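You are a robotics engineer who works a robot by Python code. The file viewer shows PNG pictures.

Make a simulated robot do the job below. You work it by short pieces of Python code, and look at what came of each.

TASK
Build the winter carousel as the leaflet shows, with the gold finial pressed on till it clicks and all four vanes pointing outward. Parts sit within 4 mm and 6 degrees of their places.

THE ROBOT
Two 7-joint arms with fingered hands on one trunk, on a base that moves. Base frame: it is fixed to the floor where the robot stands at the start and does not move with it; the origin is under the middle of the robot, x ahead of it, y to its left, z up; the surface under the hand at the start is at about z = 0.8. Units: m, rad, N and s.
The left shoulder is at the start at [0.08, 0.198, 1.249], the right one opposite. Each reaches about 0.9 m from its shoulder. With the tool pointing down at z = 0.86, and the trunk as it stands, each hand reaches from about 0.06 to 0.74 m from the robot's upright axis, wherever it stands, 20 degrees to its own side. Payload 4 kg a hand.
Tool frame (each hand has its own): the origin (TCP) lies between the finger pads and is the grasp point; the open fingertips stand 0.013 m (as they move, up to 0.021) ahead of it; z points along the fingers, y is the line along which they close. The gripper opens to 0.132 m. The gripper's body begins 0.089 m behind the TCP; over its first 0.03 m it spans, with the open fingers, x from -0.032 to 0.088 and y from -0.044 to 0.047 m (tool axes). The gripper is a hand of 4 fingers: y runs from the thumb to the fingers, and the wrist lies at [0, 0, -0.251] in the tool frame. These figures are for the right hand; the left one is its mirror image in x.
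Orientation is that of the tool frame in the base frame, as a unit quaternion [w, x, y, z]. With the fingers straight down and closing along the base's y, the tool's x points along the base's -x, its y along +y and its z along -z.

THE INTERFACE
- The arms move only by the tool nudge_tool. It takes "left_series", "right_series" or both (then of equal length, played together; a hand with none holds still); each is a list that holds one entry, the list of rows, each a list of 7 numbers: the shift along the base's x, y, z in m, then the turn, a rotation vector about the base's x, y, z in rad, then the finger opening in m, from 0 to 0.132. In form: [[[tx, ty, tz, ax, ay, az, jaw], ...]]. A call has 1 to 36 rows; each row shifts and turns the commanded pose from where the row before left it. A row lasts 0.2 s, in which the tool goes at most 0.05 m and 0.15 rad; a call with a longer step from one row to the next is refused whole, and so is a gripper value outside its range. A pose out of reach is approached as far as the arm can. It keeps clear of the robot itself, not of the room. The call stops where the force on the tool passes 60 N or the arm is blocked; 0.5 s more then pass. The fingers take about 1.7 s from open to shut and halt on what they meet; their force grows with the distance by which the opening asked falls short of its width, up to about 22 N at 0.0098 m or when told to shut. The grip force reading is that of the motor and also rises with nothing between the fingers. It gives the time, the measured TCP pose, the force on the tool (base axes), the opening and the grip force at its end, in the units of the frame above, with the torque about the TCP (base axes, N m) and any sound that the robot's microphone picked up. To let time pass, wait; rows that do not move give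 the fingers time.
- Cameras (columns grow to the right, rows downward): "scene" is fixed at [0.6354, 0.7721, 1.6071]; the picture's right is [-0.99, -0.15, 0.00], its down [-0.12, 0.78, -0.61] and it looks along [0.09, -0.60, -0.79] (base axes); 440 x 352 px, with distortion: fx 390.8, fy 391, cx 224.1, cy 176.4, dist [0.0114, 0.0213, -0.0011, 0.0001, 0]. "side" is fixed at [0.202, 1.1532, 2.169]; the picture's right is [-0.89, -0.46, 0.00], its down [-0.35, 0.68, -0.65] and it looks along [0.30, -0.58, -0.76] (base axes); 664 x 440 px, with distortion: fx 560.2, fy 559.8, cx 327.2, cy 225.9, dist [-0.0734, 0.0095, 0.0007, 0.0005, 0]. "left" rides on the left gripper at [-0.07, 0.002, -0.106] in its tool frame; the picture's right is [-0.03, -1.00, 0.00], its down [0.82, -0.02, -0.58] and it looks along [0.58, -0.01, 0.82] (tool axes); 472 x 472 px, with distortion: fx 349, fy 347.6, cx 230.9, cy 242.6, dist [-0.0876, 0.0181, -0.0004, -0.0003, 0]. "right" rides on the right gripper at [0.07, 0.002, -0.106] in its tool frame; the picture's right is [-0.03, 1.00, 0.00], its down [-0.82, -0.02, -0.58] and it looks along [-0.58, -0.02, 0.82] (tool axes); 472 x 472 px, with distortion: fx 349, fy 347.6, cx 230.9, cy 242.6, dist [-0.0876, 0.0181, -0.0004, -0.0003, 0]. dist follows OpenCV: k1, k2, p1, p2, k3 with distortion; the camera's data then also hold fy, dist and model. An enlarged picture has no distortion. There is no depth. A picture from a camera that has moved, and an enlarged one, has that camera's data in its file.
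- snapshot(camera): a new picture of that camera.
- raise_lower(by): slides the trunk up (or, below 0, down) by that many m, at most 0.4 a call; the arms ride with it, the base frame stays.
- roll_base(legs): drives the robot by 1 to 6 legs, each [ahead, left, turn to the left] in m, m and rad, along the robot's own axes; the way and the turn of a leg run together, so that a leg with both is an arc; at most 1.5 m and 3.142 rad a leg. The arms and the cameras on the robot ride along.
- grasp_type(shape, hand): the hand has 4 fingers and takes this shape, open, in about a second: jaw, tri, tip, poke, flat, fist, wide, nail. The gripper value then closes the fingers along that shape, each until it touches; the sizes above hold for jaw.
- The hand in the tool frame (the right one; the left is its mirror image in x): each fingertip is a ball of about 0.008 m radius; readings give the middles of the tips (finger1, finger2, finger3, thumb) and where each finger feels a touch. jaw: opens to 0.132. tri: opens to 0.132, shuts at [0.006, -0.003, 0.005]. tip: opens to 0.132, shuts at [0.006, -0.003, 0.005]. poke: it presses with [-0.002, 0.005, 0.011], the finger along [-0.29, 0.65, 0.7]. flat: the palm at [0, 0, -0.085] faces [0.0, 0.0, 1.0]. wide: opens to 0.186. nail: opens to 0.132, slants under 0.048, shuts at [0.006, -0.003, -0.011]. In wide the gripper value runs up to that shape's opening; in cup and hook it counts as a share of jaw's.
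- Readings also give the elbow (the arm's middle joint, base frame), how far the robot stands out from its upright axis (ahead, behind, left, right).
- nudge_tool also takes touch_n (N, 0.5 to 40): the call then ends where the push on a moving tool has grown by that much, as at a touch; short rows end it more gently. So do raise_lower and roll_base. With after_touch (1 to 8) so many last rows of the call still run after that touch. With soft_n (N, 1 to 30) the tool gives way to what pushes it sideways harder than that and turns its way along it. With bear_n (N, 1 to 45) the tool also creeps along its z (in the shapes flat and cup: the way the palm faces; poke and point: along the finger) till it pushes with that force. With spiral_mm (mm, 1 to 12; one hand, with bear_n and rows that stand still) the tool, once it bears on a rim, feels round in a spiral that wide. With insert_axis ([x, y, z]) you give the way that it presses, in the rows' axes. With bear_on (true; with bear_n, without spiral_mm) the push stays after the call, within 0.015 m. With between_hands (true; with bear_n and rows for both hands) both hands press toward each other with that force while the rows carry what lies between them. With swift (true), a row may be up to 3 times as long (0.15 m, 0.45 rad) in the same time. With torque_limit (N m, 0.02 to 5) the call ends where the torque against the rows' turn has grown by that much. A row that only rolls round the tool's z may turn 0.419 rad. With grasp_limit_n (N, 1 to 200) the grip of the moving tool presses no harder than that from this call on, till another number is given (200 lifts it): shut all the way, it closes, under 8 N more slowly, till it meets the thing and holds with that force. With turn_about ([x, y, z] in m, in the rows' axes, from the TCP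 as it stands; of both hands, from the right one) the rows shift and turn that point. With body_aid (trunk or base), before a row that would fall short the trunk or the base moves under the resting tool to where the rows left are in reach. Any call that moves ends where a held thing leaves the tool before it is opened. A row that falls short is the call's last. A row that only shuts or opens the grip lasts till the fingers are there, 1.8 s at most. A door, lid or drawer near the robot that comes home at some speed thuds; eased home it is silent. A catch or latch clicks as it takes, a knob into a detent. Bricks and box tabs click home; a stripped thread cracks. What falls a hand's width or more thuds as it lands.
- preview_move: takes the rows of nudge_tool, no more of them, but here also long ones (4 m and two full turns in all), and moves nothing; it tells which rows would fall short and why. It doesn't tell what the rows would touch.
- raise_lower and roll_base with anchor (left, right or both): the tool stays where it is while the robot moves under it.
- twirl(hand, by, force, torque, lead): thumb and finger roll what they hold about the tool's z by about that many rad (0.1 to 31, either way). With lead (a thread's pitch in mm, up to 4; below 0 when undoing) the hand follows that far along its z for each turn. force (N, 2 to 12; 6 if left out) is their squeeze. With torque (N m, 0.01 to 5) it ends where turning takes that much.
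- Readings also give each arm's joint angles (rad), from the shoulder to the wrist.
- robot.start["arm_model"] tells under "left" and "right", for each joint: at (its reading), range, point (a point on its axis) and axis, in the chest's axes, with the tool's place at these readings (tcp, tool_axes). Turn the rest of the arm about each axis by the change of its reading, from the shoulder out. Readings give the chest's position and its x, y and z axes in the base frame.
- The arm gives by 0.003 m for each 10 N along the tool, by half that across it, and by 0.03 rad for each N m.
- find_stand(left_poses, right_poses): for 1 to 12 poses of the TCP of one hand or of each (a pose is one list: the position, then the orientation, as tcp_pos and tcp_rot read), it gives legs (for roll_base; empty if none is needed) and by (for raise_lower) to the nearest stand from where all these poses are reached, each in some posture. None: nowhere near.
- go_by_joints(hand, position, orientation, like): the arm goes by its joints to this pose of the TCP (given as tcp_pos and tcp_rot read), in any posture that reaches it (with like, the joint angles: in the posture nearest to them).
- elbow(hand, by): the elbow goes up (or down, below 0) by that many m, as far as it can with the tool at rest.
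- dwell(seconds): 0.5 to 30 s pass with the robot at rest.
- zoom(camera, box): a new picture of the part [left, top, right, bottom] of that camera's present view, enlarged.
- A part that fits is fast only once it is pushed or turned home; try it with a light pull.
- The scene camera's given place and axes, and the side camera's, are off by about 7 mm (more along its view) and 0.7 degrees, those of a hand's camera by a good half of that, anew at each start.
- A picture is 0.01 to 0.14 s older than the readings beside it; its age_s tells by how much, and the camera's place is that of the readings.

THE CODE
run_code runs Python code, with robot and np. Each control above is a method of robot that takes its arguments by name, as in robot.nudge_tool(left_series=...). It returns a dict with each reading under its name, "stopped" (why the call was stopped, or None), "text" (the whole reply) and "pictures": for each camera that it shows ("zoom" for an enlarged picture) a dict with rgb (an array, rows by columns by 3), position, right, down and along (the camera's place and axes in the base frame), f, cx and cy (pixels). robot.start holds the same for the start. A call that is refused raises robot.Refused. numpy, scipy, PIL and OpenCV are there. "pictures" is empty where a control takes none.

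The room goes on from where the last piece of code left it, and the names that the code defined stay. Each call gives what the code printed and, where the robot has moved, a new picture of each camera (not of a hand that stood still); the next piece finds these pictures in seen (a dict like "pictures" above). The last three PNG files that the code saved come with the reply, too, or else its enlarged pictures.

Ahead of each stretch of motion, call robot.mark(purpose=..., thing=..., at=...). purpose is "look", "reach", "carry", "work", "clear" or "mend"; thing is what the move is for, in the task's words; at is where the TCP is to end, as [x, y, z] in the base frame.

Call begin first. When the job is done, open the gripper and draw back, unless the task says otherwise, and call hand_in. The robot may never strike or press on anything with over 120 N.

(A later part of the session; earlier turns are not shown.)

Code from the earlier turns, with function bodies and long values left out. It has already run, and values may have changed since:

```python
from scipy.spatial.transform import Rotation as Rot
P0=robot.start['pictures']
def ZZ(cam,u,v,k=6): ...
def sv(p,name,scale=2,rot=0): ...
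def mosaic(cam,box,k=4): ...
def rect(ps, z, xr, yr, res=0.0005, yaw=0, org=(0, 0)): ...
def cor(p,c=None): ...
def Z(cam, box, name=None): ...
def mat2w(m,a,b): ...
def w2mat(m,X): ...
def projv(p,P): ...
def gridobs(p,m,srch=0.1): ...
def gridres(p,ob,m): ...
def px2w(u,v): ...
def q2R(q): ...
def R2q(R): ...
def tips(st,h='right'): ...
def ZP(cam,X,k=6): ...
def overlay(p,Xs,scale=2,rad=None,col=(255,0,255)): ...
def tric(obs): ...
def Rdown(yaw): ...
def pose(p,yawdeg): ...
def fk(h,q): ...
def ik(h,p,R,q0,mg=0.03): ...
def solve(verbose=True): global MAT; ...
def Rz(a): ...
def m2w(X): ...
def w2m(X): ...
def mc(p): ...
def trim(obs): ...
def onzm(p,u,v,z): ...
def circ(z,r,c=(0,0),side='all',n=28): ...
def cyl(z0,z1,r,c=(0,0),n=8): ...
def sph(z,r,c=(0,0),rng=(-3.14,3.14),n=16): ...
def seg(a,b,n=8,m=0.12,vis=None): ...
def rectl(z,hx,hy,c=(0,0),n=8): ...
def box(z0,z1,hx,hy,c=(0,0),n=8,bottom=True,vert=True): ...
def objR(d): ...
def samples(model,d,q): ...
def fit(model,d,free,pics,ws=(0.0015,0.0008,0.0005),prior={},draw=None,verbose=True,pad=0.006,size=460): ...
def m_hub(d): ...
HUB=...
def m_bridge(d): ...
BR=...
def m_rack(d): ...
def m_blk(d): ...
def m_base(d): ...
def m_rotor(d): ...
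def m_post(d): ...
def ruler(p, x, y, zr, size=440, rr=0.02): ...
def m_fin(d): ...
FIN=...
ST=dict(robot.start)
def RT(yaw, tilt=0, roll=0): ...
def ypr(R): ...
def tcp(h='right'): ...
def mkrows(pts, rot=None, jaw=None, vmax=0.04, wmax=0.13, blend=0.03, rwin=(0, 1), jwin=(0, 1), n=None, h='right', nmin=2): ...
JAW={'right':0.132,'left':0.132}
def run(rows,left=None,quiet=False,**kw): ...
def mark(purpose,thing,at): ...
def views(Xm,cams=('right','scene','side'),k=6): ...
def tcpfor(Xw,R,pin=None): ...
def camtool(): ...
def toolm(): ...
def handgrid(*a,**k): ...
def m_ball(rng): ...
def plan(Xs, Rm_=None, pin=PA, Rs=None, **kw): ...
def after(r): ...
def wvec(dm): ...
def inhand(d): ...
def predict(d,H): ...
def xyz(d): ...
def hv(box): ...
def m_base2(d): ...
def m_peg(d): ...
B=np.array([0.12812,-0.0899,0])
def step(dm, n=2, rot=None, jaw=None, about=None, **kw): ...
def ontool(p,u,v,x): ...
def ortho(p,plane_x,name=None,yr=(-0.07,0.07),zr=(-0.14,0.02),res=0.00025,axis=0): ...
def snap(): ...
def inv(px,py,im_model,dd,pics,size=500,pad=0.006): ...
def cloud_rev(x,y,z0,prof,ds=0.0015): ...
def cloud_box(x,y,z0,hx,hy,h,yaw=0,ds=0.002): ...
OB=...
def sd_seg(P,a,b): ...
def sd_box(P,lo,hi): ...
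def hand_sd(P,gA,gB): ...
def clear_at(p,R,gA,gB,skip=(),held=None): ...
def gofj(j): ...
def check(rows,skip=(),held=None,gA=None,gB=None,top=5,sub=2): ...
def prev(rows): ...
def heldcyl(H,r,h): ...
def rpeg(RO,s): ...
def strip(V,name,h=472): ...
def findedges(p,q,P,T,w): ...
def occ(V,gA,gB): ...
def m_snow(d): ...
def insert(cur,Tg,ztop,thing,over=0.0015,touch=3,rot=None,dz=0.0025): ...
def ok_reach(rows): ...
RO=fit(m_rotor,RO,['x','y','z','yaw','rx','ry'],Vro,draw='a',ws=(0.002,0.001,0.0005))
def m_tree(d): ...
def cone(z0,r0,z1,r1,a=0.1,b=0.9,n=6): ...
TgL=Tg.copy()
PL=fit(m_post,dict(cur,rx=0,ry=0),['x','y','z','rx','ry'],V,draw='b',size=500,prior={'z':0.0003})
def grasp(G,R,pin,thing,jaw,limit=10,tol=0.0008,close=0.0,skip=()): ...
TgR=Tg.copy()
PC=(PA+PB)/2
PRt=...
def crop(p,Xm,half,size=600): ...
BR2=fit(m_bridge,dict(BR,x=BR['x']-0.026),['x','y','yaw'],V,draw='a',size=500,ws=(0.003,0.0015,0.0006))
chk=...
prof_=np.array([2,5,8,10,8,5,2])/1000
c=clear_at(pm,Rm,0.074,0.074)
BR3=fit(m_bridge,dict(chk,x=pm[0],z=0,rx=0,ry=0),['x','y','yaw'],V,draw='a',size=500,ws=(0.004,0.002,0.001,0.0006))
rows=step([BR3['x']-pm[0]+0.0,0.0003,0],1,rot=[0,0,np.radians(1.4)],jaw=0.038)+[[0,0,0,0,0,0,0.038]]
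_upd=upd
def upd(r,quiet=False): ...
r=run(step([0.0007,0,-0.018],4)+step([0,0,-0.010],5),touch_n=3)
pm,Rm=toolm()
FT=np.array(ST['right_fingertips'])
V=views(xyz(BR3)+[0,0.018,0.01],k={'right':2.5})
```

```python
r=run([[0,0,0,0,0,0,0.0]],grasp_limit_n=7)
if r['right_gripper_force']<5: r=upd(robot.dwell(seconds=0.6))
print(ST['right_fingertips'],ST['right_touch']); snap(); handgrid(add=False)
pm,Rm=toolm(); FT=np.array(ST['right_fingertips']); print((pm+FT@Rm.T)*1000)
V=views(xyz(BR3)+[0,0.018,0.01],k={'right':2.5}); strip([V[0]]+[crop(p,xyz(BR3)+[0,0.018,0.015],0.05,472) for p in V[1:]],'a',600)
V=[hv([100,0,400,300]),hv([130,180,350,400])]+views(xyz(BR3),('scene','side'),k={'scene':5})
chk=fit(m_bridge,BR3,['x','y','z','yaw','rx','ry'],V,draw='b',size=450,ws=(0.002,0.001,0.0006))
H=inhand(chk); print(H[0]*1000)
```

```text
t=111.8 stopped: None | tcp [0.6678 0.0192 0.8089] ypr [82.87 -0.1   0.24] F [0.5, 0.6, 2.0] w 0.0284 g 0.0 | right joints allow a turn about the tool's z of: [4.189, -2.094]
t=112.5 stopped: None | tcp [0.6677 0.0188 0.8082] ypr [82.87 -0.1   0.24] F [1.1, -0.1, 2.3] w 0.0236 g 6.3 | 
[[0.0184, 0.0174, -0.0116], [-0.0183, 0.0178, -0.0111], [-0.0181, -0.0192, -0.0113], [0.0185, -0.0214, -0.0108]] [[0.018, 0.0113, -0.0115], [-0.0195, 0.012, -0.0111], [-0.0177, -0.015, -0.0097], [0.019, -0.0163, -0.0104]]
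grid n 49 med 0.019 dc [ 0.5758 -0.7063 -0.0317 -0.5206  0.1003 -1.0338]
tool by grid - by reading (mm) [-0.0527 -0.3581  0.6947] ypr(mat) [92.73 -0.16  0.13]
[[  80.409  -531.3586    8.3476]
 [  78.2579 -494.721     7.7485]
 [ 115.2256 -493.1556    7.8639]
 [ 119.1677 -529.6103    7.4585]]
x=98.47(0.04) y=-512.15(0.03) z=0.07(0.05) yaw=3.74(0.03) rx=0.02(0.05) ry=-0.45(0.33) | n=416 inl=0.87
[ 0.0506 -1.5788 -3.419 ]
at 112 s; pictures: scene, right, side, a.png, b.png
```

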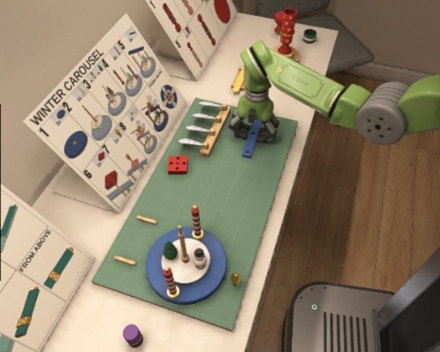

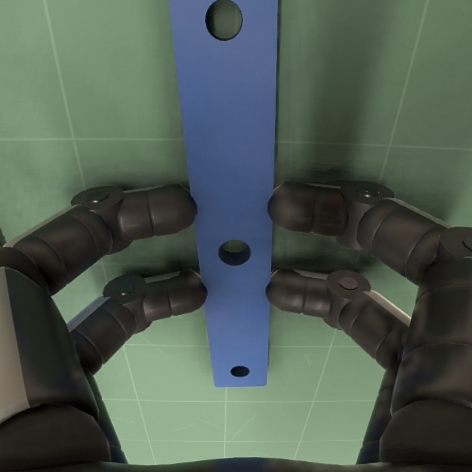

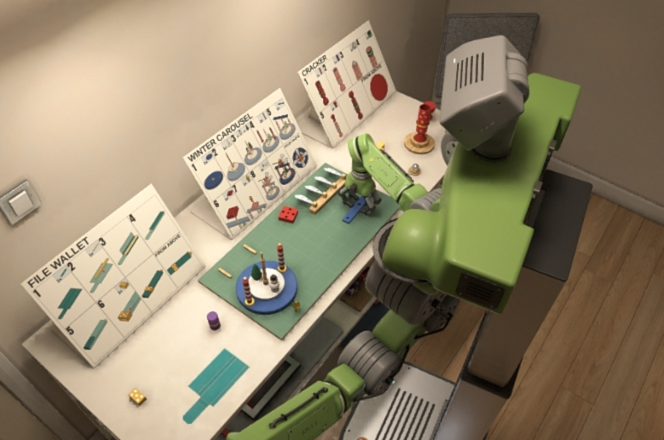

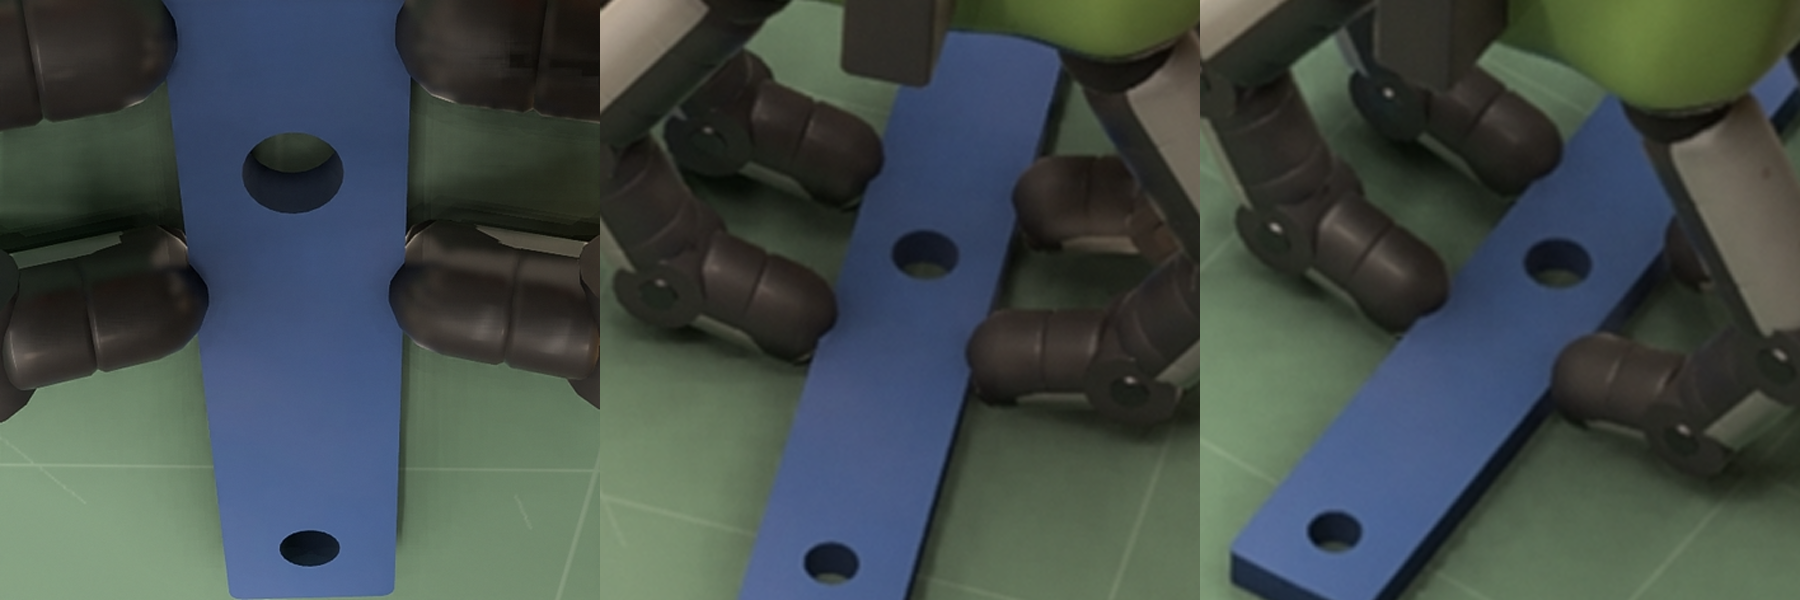

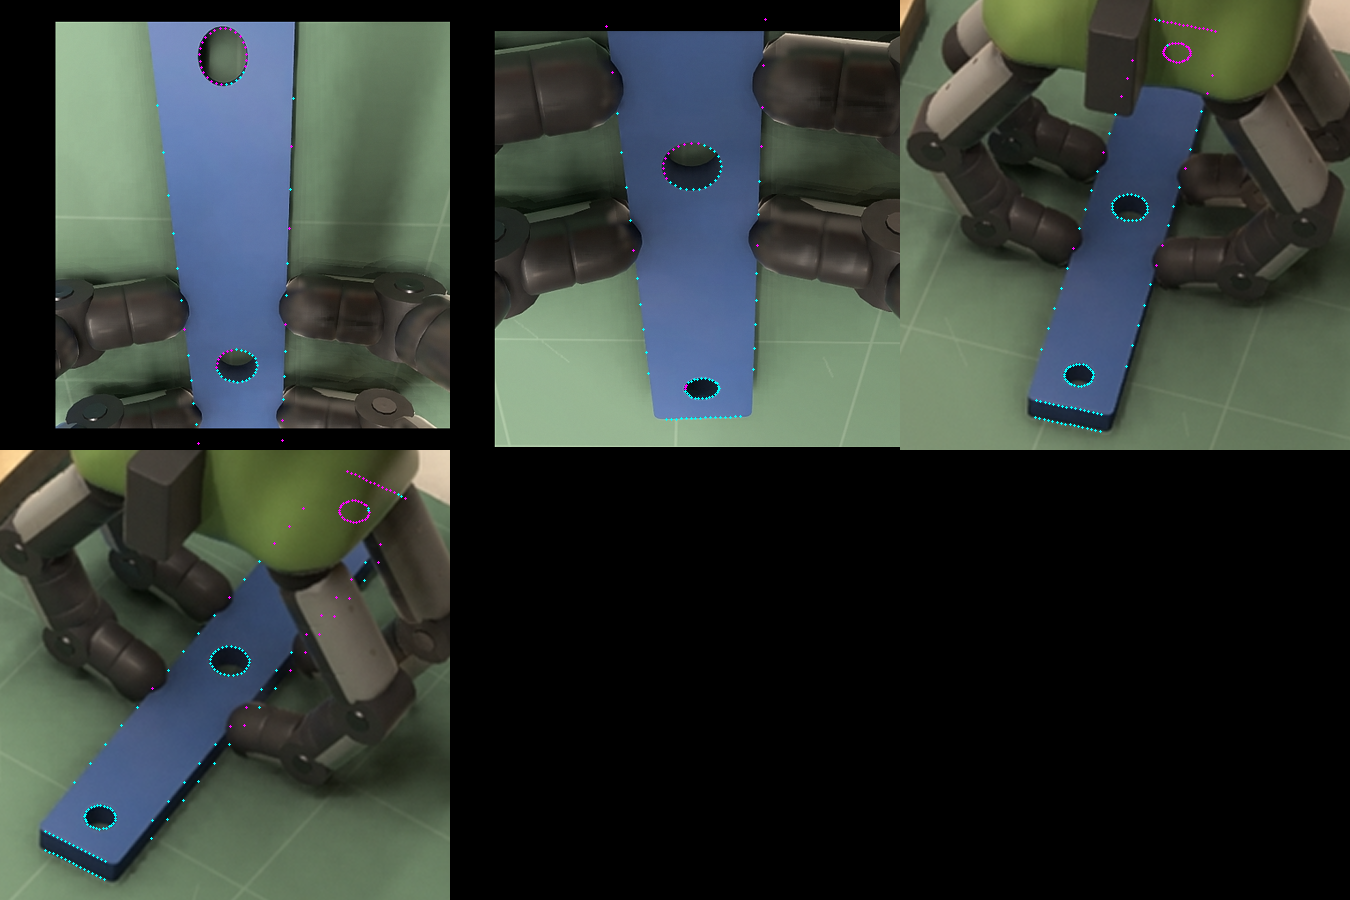

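```python
Vc=views(B+[0,0,0.09],('scene','side'),k={'scene':3.2,'side':6})
RO=fit(m_rotor,dict(RO,z=0.022),['x','y','z','yaw','rx','ry'],Vc,prior={'z':0.0001},draw='a',ws=(0.002,0.001,0.0005))
PL=fit(m_post,dict(PL,z=0.018),['x','y','z','rx','ry'],views(TgL+[0,0,0.06],('scene','side'),k={'scene':5}),prior={'z':0.0002})
PRt=fit(m_post,dict(PRt,z=0.018),['x','y','z','rx','ry'],views(TgR+[0,0,0.06],('scene','side'),k={'scene':5}),prior={'z':0.0002})
def top(d,h): return xyz(d)+objR(d)@np.array([0,0,h])
tL,tR,tS=top(PL,0.12),top(PRt,0.12),top(RO,0.122); print(tL*1000,tR*1000,tS*1000,np.linalg.norm(tL-tR)*1000)
mark('carry','blue bridge',tcp()[0]+[0,0,0.03])
r=run([[0,0,d,0,0,0,0.0] for d in(0.004,0.008,0.008,0.008,0.004)]); print(ST['right_fingertips'],ST['right_touch']); snap(); handgrid(add=False)
pd=predict(BR,H); V=[hv([100,0,400,300]),hv([130,180,350,400])]+views(xyz(pd),('scene','side'),k={'scene':5})
cur=fit(m_bridge,pd,['x','y','z','yaw','rx','ry'],V,draw='b',size=450,ws=(0.002,0.001,0.0006))
H=inhand(cur); print(H[0]*1000)
```

```text
x=128.37(0.07) y=-89.74(0.07) z=22.02(0.10) yaw=0.86(0.26) rx=-0.05(0.04) ry=-0.06(0.04) | n=221 inl=0.99
x=127.93(0.12) y=-18.43(0.12) z=18.64(0.31) rx=0.06(0.04) ry=0.03(0.05) | n=161 inl=0.91
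x=128.11(0.09) y=-160.45(0.11) z=17.96(0.17) rx=-0.12(0.05) ry=-0.11(0.05) | n=160 inl=0.93
[127.9851 -18.5571 138.6385] [ 127.8812 -160.1948  137.9575] [128.2462 -89.6287 144.021 ] 141.63942922517776
t=113.9 stopped: None | tcp [0.6682 0.019  0.8409] ypr [82.87 -0.1   0.24] F [0.6, -0.2, 1.3] w 0.0233 g 7.1 | right joints allow a turn about the tool's z of: [4.189, -1.92]
[[0.0181, 0.017, -0.0103], [-0.0183, 0.0178, -0.0111], [-0.0183, -0.0188, -0.0113], [0.0184, -0.0198, -0.0112]] [[0.0185, 0.0122, -0.0106], [-0.0196, 0.0118, -0.0111], [-0.0176, -0.0141, -0.0114], [0.0189, -0.0139, -0.0107]]
grid n 85 med 0.014 dc [-0.5841 -0.0566  0.9384 -0.7937 -0.5439 -2.0886]
tool by grid - by reading (mm) [ 0.0011 -1.1151 -0.1673] ypr(mat) [92.75 -0.19  0.11]
x=99.03(0.05) y=-512.70(0.03) z=31.89(0.06) yaw=3.84(0.03) rx=-0.08(0.05) ry=-0.42(0.34) | n=417 inl=0.85
[ 0.1334 -1.621  -3.4013]
at 114 s; pictures: scene, right, side, a.png, b.png
```

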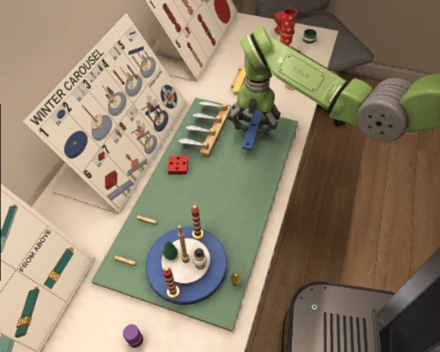

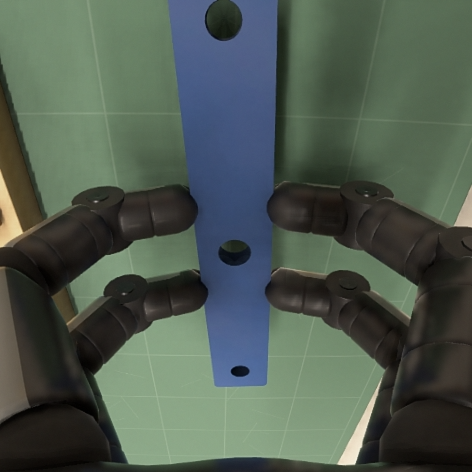

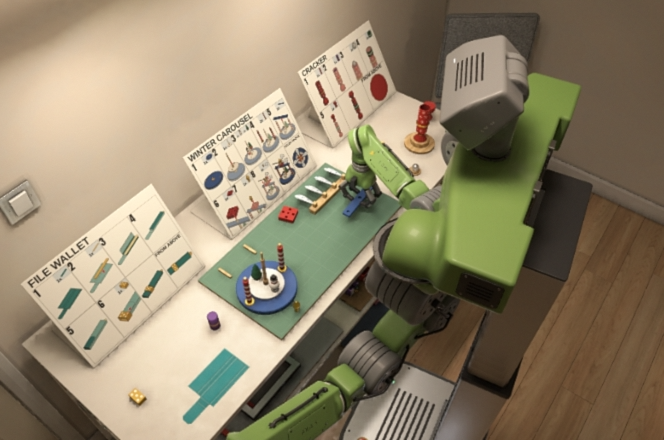

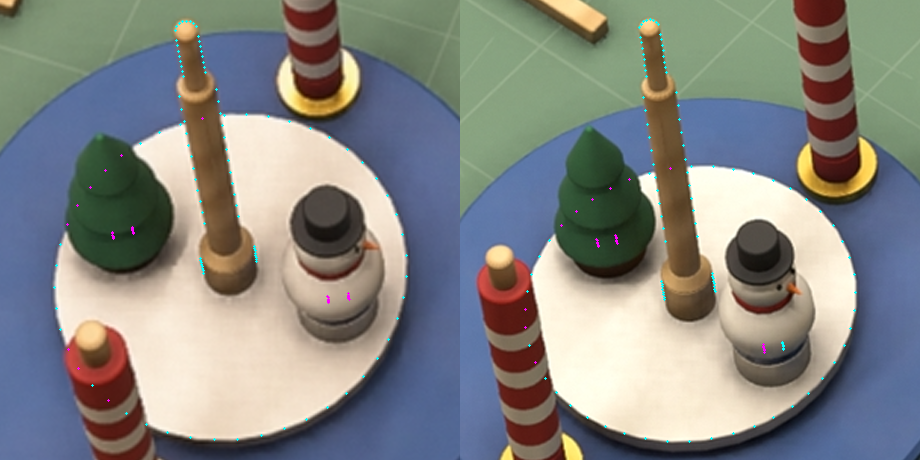

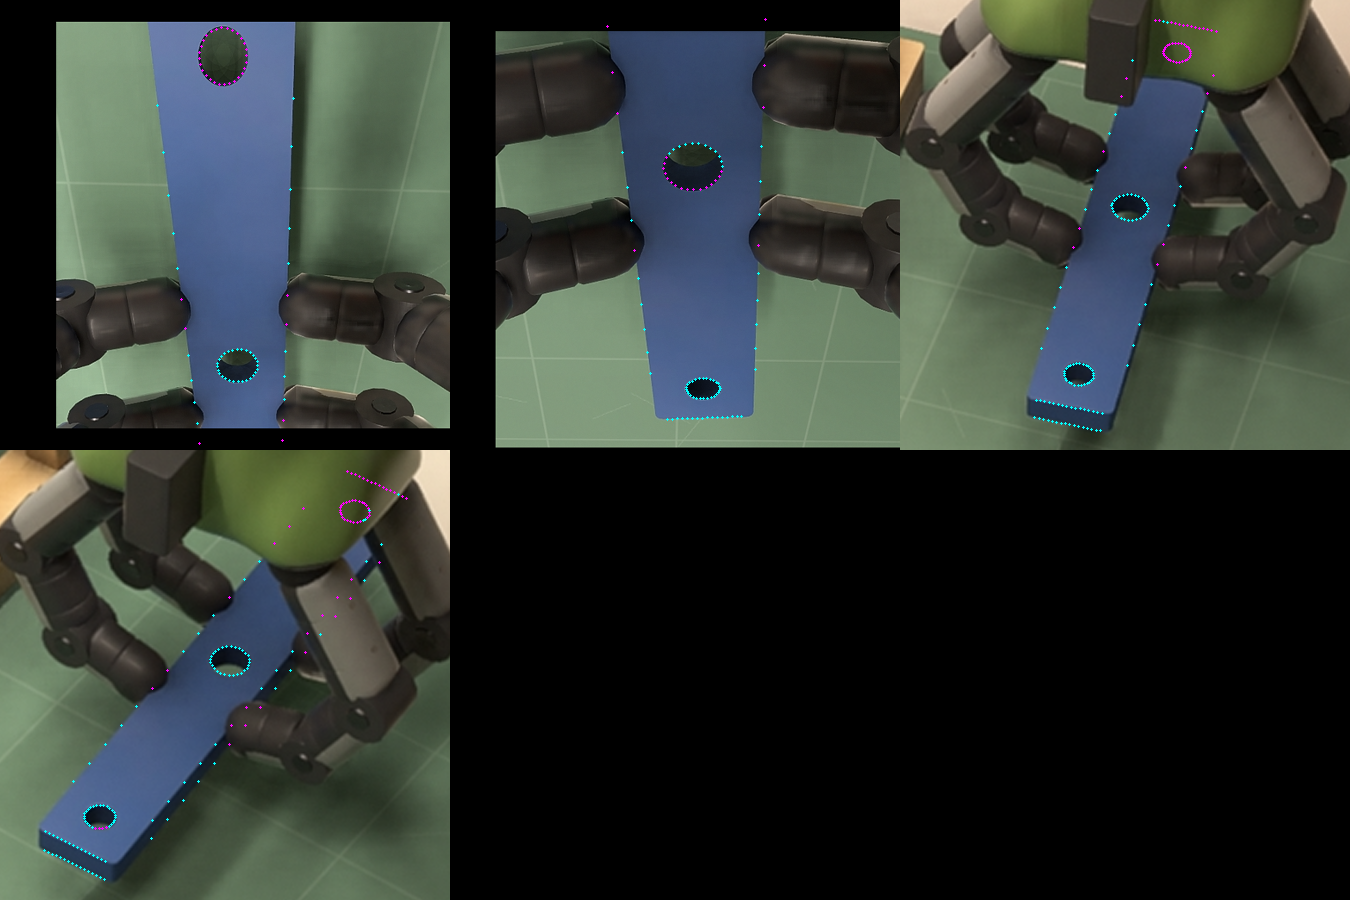

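```python
Tg=np.array([0.12805,-0.0895,0.123]); YB=np.radians(0.0)
Rt=Rz(YB)@(Rot.from_rotvec([0,0,0]).as_matrix()@H[1]).T
Rt=RT(ypr(Rt)[0],ypr(Rt)[1],0.0); print(ypr(Rt)); X0=xyz(cur)
Xs=[X0+[0.02,0.03,0.10],[0.135,-0.30,0.195],Tg+[0,0,0.072],Tg+[0,0,0.056]]
rows,end=plan(Xs,Rt,pin=H[0],blend=[0.06,0.08,0.014],vmax=0.03,rwin=(0.1,0.8))
def heldbox(H,lo,hi): return lambda P: sd_box((P-H[0])@H[1],lo,hi)
check(rows,skip=('bridge',),held=heldbox(H,(-.013,-.084,0),(.013,.084,.008)),gA=0.021,gB=0.021,top=5,sub=4)
if ok_reach(rows):
    mark('carry','blue bridge',end)
    r=run(rows); print(ST['right_fingertips'],ST['right_touch']); snap(); handgrid(add=False)
    pd=predict(BR,H); print(xyz(pd)*1000); V=[hv([100,0,400,300]),hv([130,180,350,400])]+views(xyz(pd),('scene','side'),k={'scene':3.3,'side':6})
    cur=fit(m_bridge,pd,['x','y','z','yaw','rx','ry'],V,draw='b',size=450,ws=(0.003,0.002,0.001,0.0006))
    print('offset',(xyz(cur)-Tg)*1000)
```

```text
[88.91 -0.09  0.  ]
rows 23 clearance: [('rotor-held', np.float64(7.0), 23), ('rotor-B', np.float64(14.4), 20), ('rotor-A', np.float64(15.0), 23), ('post1-held', np.float64(40.9), 23), ('post2-held', np.float64(41.0), 23)]
every row is in reach
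t=119.1 stopped: None | tcp [0.7708 0.4317 0.987 ] ypr [78.8  -0.03  0.32] F [1.4, 0.7, -0.6] w 0.0233 g 7.6 | right joints allow a turn about the tool's z of: [3.491, -2.967]
[[0.0181, 0.017, -0.0103], [-0.0183, 0.0178, -0.0111], [-0.0183, -0.0188, -0.0113], [0.0184, -0.0198, -0.0112]] [[0.0179, 0.0109, -0.0106], [-0.0184, 0.0125, -0.0118], [-0.0184, -0.0147, -0.011], [0.019, -0.0147, -0.0107]]
grid n 28 med 0.018 dc [ 1.8984 -0.6291 -0.1453  0.5181  0.7801 -2.0668]
tool by grid - by reading (mm) [-1.6616 -0.7743 -0.2384] ypr(mat) [88.86 -0.13  0.27]
[128.1248 -88.3259 177.9183]
x=128.21(0.04) y=-88.43(0.02) z=177.96(0.04) yaw=0.07(0.03) rx=-0.09(0.03) ry=-0.22(0.30) | n=440 inl=0.90
offset [ 0.1609  1.0713 54.9575]
at 119 s; pictures: scene, right, side, b.png
```

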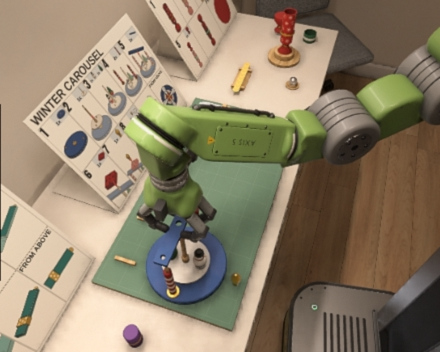

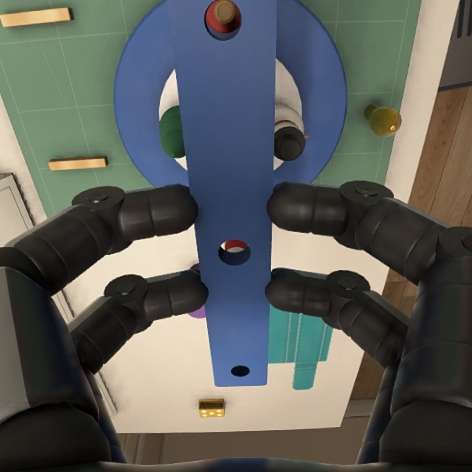

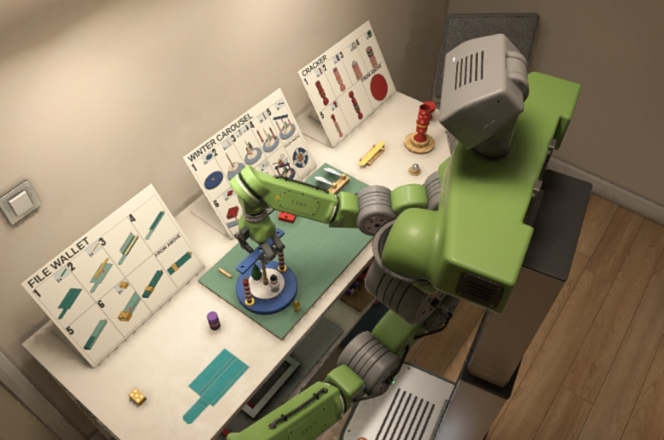

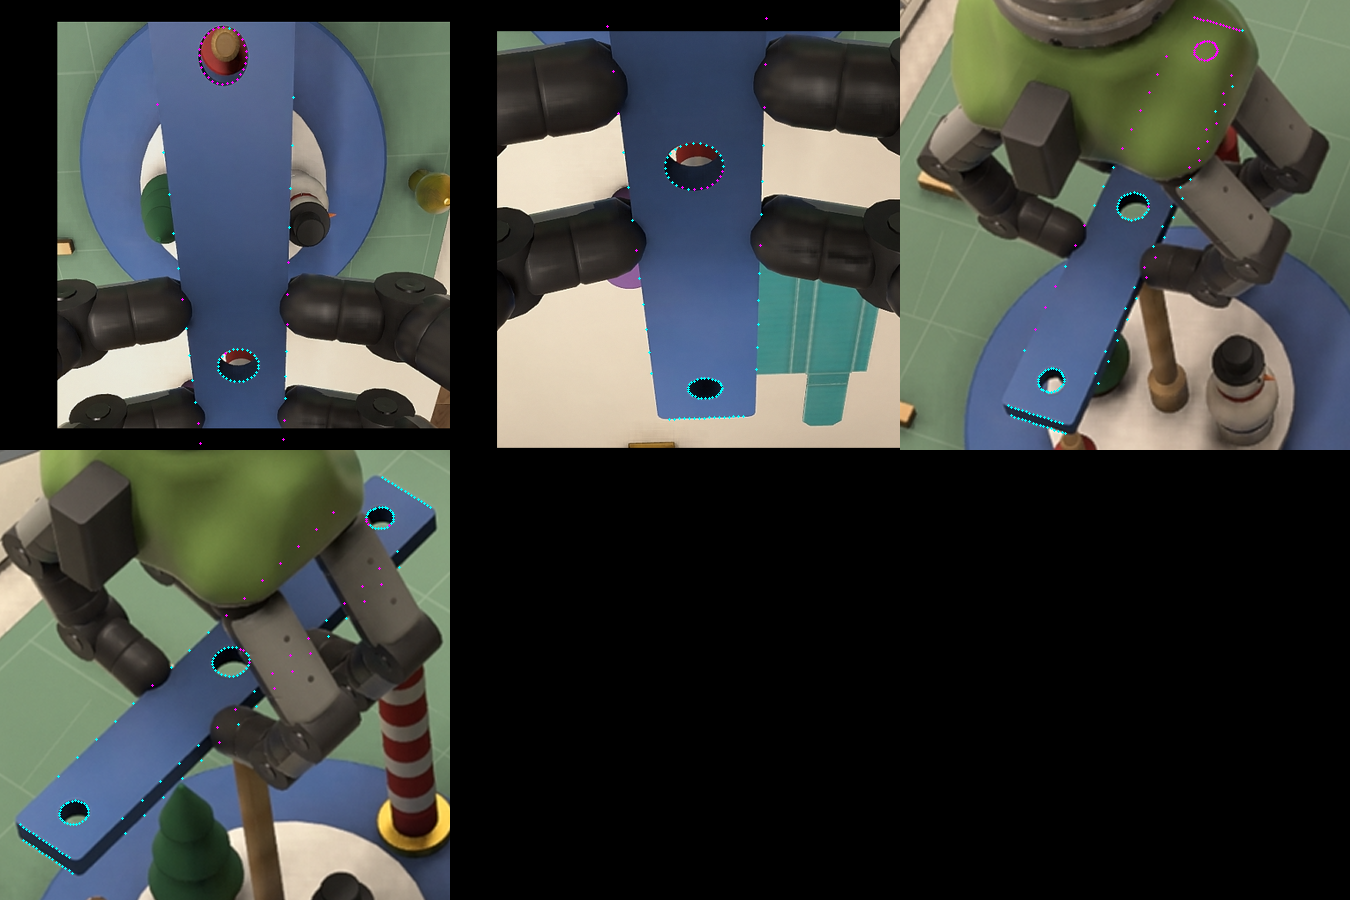

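```python
H=inhand(cur); d=Tg-xyz(cur)
rows=step([d[0],d[1],-0.004],2)+step([0,0,-0.0265],6)
mark('carry','blue bridge',tcp()[0]+wvec(d))
r=run(rows,touch_n=2.5); snap(); handgrid(add=False)
pd=predict(BR,H); print(xyz(pd)*1000); V=[hv([100,0,400,300]),hv([130,180,350,400])]+views(xyz(pd),('scene','side'),k={'scene':3.3,'side':6})
cur=fit(m_bridge,pd,['x','y','z','yaw','rx','ry'],V,draw='b',size=450,ws=(0.002,0.001,0.0006))
print('offset',(xyz(cur)-Tg)*1000)
sv(hv([185,0,265,80]),'a',1)
```

```text
t=121.0 stopped: None | tcp [0.7687 0.4297 0.9566] ypr [78.8  -0.19  0.31] F [-0.3, 0.4, -0.8] w 0.0233 g 6.7 | right joints allow a turn about the tool's z of: [3.491, -2.967]
grid n 23 med 0.02 dc [ 0.7776 -1.3719 -0.3451  1.1415 -2.084  -0.3461]
tool by grid - by reading (mm) [-0.8067  0.0097 -0.1951] ypr(mat) [88.74 -0.2   0.33]
[127.3402 -89.9733 147.5994]
x=127.23(0.04) y=-89.86(0.02) z=147.60(0.04) yaw=-0.13(0.03) rx=-0.21(0.03) ry=0.09(0.26) | n=430 inl=0.87
offset [-0.8196 -0.3612 24.598 ]
at 121 s; pictures: scene, right, side, b.png, a.png
```

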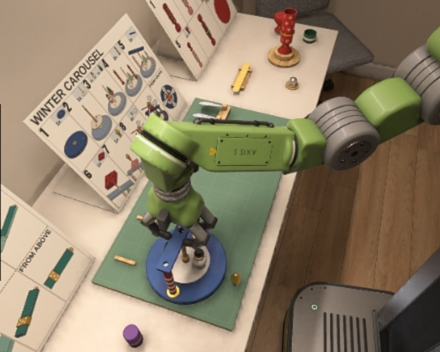

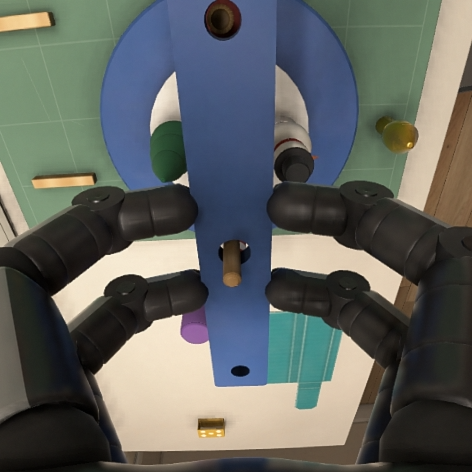

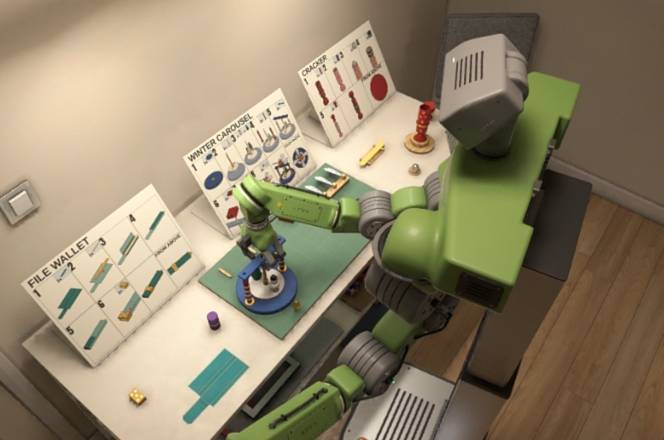

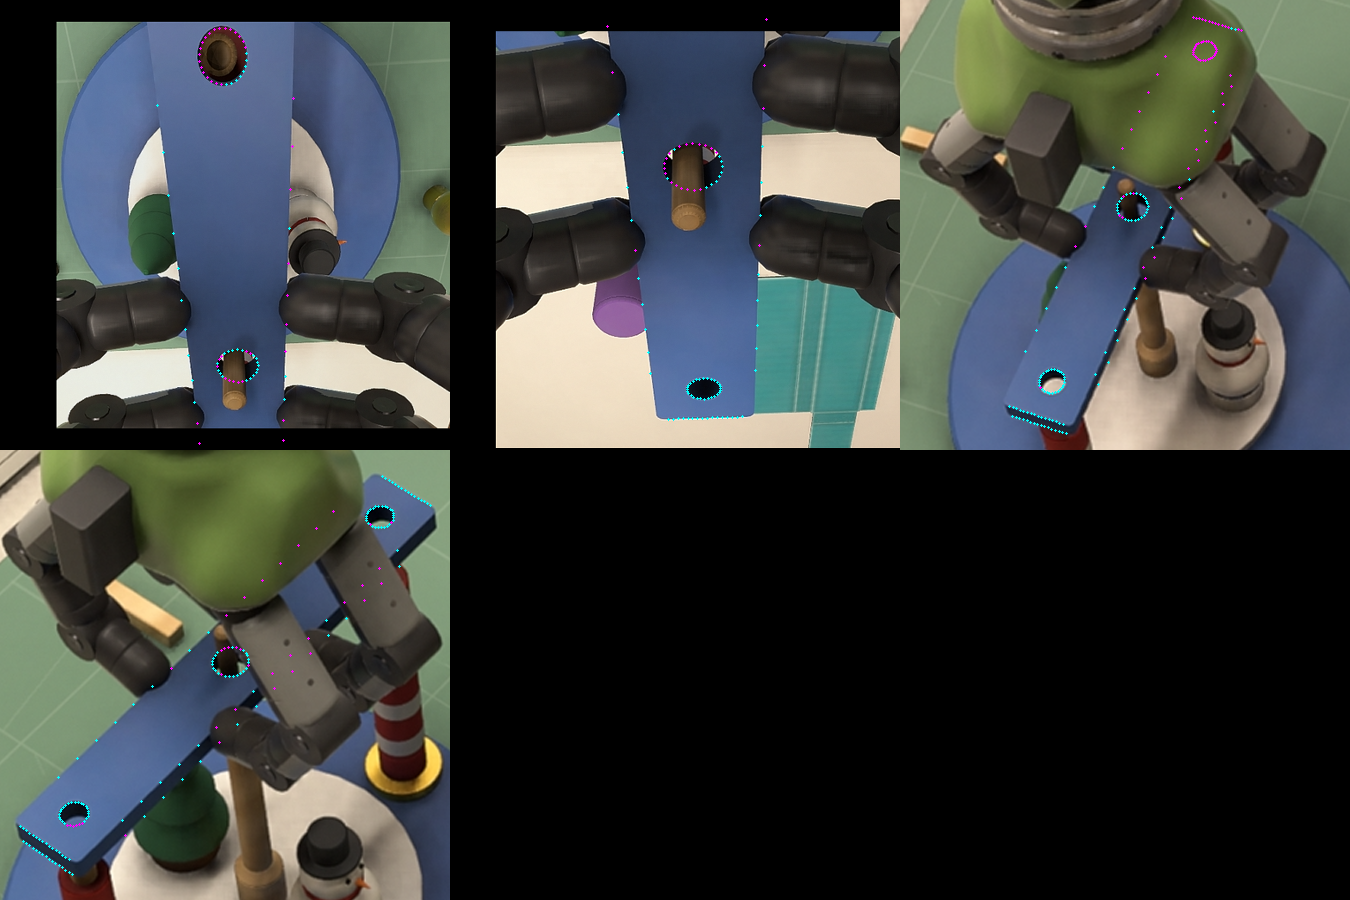

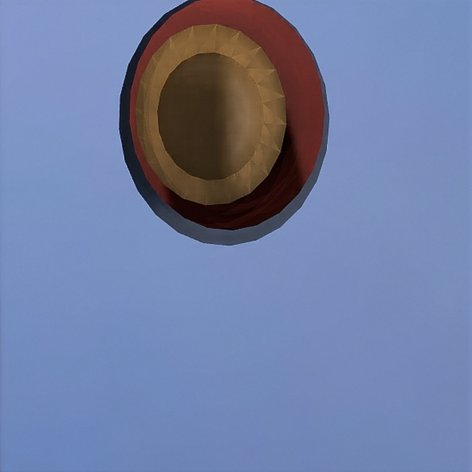

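```python
H=inhand(cur)
r=insert(cur,Tg+[0.0001,0,0],0.1435,'blue bridge',over=0.001,touch=2.5,rot=[0,0,np.radians(0.1)]); print(ST['right_touch']); snap(); handgrid(add=False)
pd=predict(BR,H); print(xyz(pd)*1000); V=[hv([100,0,400,300]),hv([130,180,350,400])]+views(xyz(pd),('scene','side'),k={'scene':3.3,'side':6})
cur=fit(m_bridge,pd,['x','y','z','yaw','rx','ry'],V,draw='b',size=450,ws=(0.002,0.001,0.0006))
print('offset',(xyz(cur)-Tg)*1000)
```

```text
t=123.7 stopped: None | tcp [0.7704 0.4313 0.9322] ypr [78.8  -0.19  0.31] F [-0.3, -0.9, 0.3] w 0.023 g 6.7 | right joints allow a turn about the tool's z of: [3.491, -2.967]
[[0.0182, 0.0125, -0.0111], [-0.0188, 0.0119, -0.0106], [-0.0178, -0.014, -0.0127], [0.0192, -0.0136, -0.0109]]
grid n 19 med 0.028 dc [ 0.8721 -0.2526 -0.9116 -1.4181  1.1889 -2.4297]
tool by grid - by reading (mm) [-0.7487 -1.3639 -0.5798] ypr(mat) [88.77 -0.12  0.32]
[128.6904 -89.372  122.8133]
x=128.58(0.02) y=-89.43(0.02) z=122.96(0.04) yaw=-0.04(0.03) rx=0.04(0.03) ry=-0.52(0.05) | n=427 inl=0.82
offset [ 0.5349  0.0701 -0.0421]
at 124 s; pictures: scene, right, side, b.png
```

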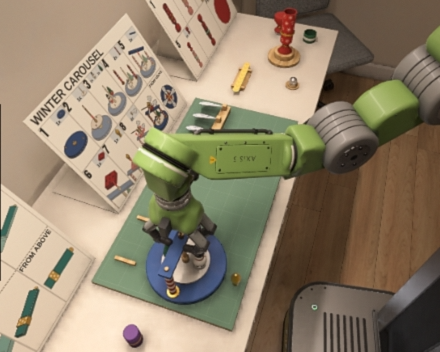

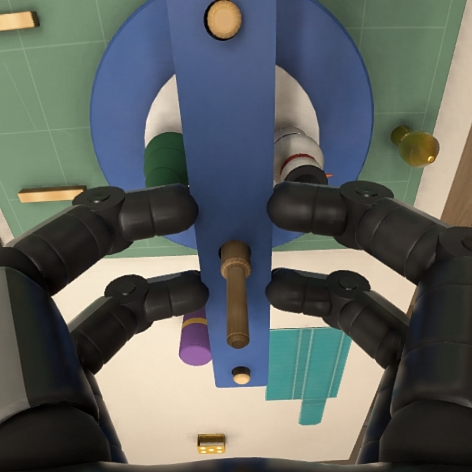

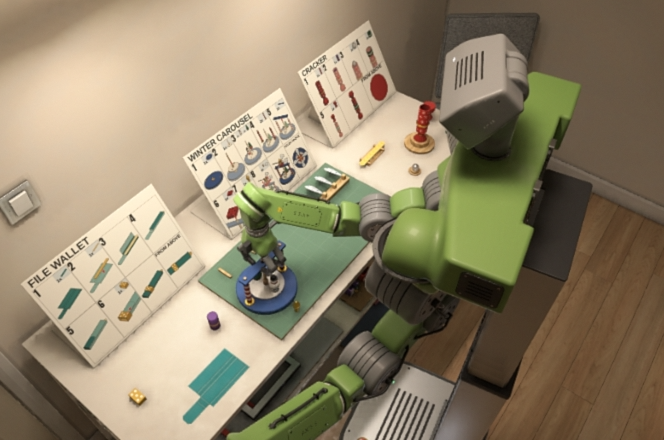

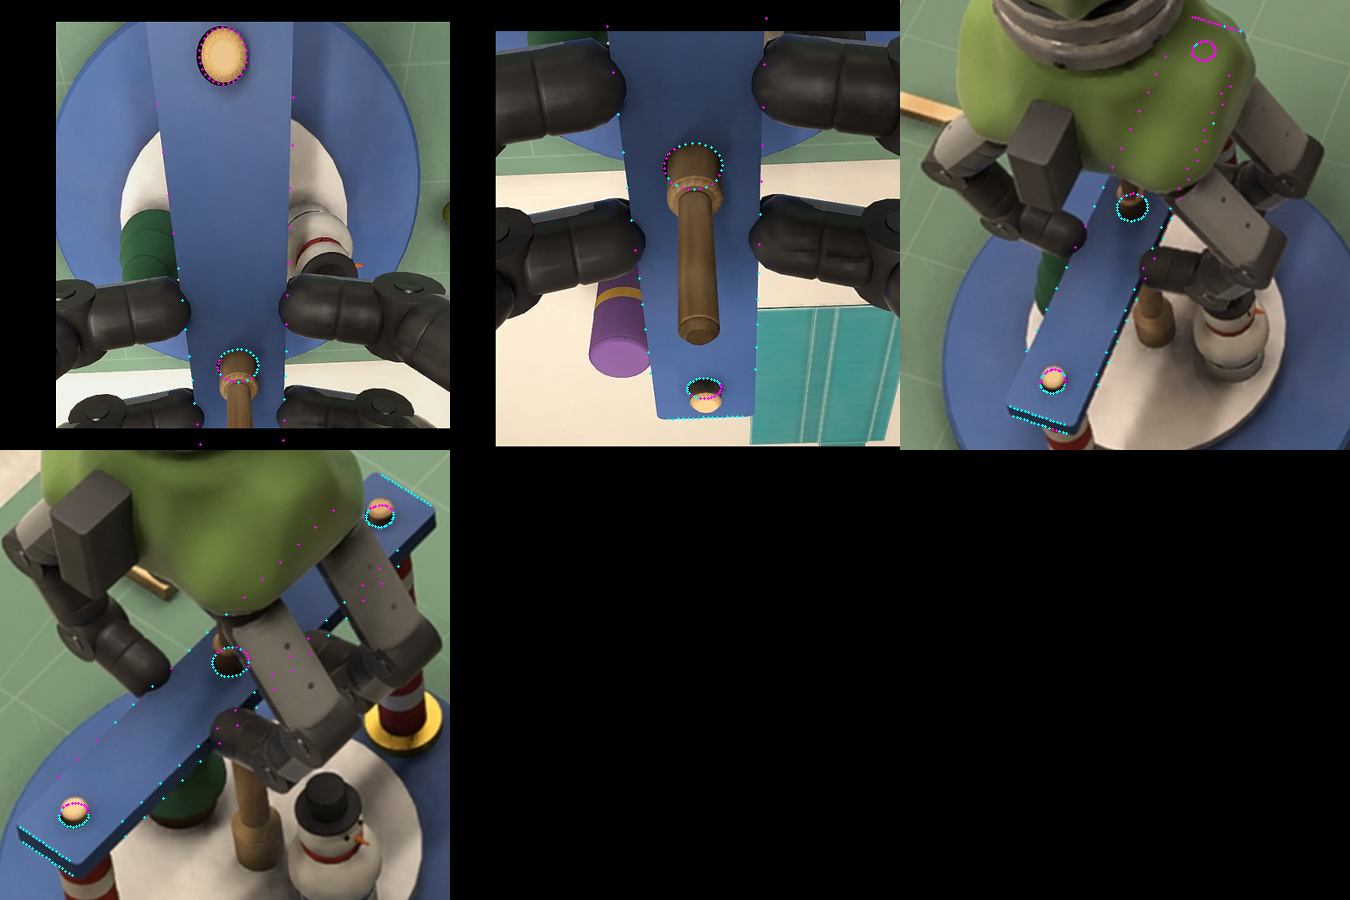

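```python
pr0=dict(P0['right'],cam='right'); ps0=dict(P0['scene'],cam='scene'); pd0=dict(P0['side'],cam='side')
print(onzm(pr0,150,305,-0.004)*1000,onzm(pr0,398,331,-0.004)*1000)
print('top corners',trim([(ps0,127,14),(pd0,279,89)])[0]*1000,trim([(ps0,24,122),(pd0,184,157)])[0]*1000)
OB['bridge']=cloud_box(0.1283,-0.0895,0.123,.013,.084,.008,0)
Vh=views(xyz(HUB),('scene','side')); strip(Vh,'a')
```

```text
[ 323.0432 -585.2572   -4.    ] [ 326.3716 -238.2873   -4.    ]
top corners [ 464.4988 -571.8368  263.3276] [ 529.3879 -200.9597  209.1434]
at 124 s; pictures: a.png
```

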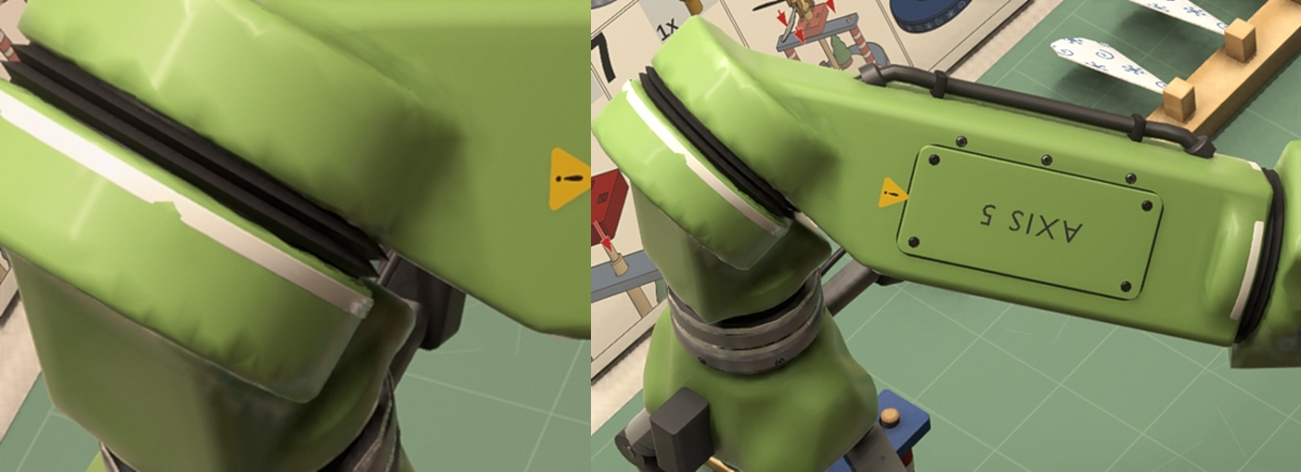

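```python
mark('clear','blue bridge',tcp()[0]+[0,0,0.02])
r=run([[0,0,0,0,0,0,0.044]])
print(ST['right_fingertips'],ST['right_touch'])
r=run([[0,0,0.006,0,0,0,0.046],[0,0,0.014,0,0,0,0.06],[0,0,0.01,0,0,0,0.075]])
r=upd(robot.grasp_type(shape='jaw',hand='right')); JAW['right']=0.132
snap(); handgrid(add=False)
pm,Rm=toolm(); X0=pm+Rm@PC; Rp=RT(90+np.degrees(HUB['yaw'])); G=xyz(HUB)+[0,0,0.055]
Xs=[X0+[0,0,0.05],[0.19,-0.24,0.195],G+[0,0,0.05],G]
rows,end=plan(Xs,Rp,pin=PC,Rs=[Rm,Rp,Rp,Rp],blend=[0.025,0.08,0.04],jaw=0.066,jwin=(0.15,0.7),rwin=(0.25,0.85),vmax=0.045)
check(rows,top=6,sub=3); ok_reach(rows)
```

```text
t=125.4 stopped: None | tcp [0.7702 0.4303 0.9305] ypr [78.8  -0.19  0.31] F [-0.6, 0.5, -1.0] w 0.0433 g 0.1 | right joints allow a turn about the tool's z of: [3.491, -2.967]
[[0.0185, 0.0305, -0.0114], [-0.0175, 0.0299, -0.0107], [-0.018, -0.0305, -0.0106], [0.019, -0.0307, -0.0116]] None
t=126.5 stopped: None | tcp [0.769  0.4308 0.9611] ypr [78.8  -0.03  0.32] F [0.3, 0.1, -0.6] w 0.0912 g 0.1 | right joints allow a turn about the tool's z of: [3.491, -2.967]
t=127.7 stopped: None | tcp [0.7691 0.4307 0.9609] ypr [78.8  -0.19  0.31] F [1.2, -0.4, -0.1] w 0.1247 g 0.1 | 
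grid n 49 med 0.015 dc [ 0.1623 -0.7457  0.434  -1.2654  1.8818 -0.9752]
tool by grid - by reading (mm) [-0.008  -1.0713  0.1698] ypr(mat) [88.76 -0.09  0.33]
rows 12 clearance: [('vane0-A', np.float64(18.6), 12), ('hub-B', np.float64(33.7), 12), ('hub-A', np.float64(33.7), 12), ('rack-A', np.float64(36.1), 12), ('leaflet-A', np.float64(37.3), 12), ('rotor-B', np.float64(47.5), 4)]
every row is in reach
at 128 s; pictures: scene, right, side, 1142_zoom.png, 1143_zoom.png, 1144_zoom.png
```

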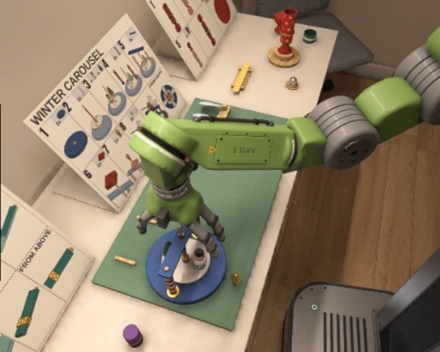

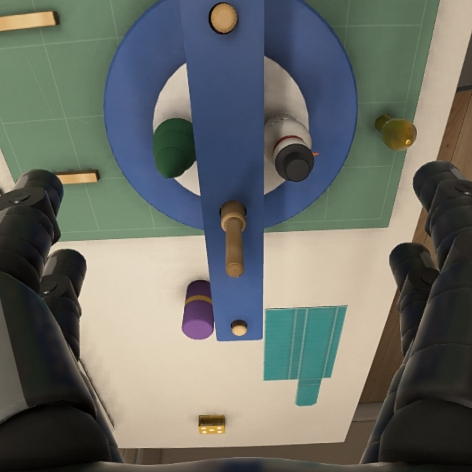

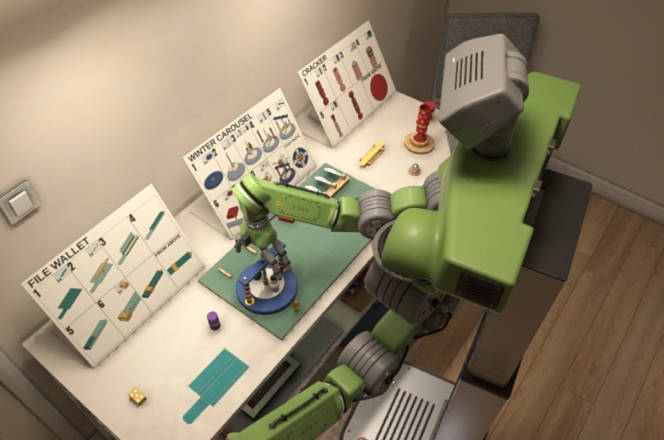

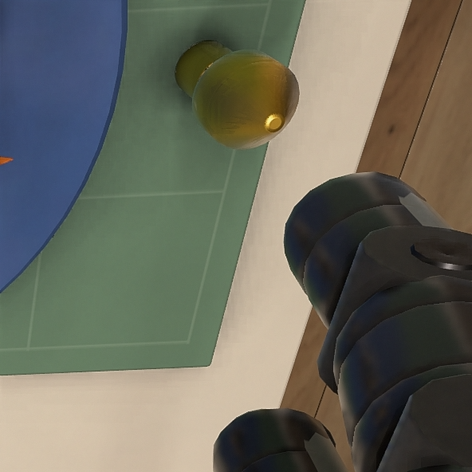

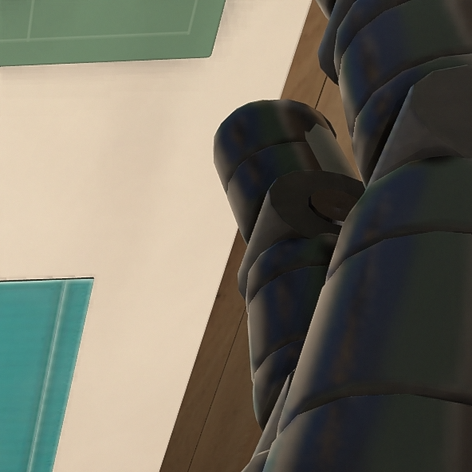

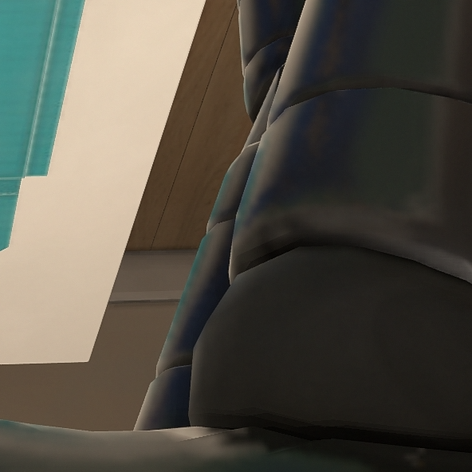

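```python
def m_tip(d): return [cyl(0.002,d['H']-0.003,d['r'],n=12),circ(d['H']-0.001,d['r']-0.0001,side='back',n=16),cyl(-0.010,-0.003,0.005,n=5)]
V=occ(views([0.1282,-0.0896,0.155],k={'right':4}),0.074,0.074)
TIP=fit(m_tip,dict(x=0.1282,y=-0.0896,z=0.144,H=0.028,r=0.003),['x','y','H','r'],V,draw='a',ws=(0.001,0.0006,0.0004))
Vf2=views(xyz(FIN)+[0,0,0.02],k={'right':5})
FIN=fit(m_fin,FIN,['x','y','rb','r','z1','H'],Vf2,draw='b',ws=(0.001,0.0006,0.0004))
mark('reach','red hub',end); r=run(rows); snap(); handgrid(add=False)
V=occ(views(xyz(HUB)+[0,0,0.01],k={'right':3}),0.041,0.041)
chk=fit(m_hub,HUB,['x','y','yaw'],V,draw='c',size=500); print(ST['right_fingertips'])
```

```text
x=128.32(0.01) y=-89.78(0.04) H=26.84(0.07) r=2.98(0.02) | n=123 inl=0.98
x=13.77(0.03) y=-85.03(0.03) rb=6.94(0.03) r=10.17(0.06) z1=21.35(0.15) H=43.24(0.13) | n=156 inl=0.81
t=130.5 stopped: None | tcp [0.852  0.1621 0.8718] ypr [98.92  0.25  0.06] F [-0.3, -0.7, 0.1] w 0.0652 g 0.1 | right joints allow a turn about the tool's z of: [4.014, -2.094]
grid n 100 med 0.014 dc [ 0.447  -0.978   0.1608 -0.2183  1.1667 -0.1408]
tool by grid - by reading (mm) [-0.6328 -1.4969  0.808 ] ypr(mat) [108.86   0.19   0.06]
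x=254.02(0.01) y=-340.45(0.02) yaw=18.82(0.05) | n=318 inl=0.98
[[0.0188, 0.0401, 0.0065], [-0.0185, 0.0408, 0.0053], [-0.018, -0.0392, 0.0044], [0.0178, -0.0408, 0.0056]]
at 130 s; pictures: scene, right, side, a.png, b.png, c.png
```

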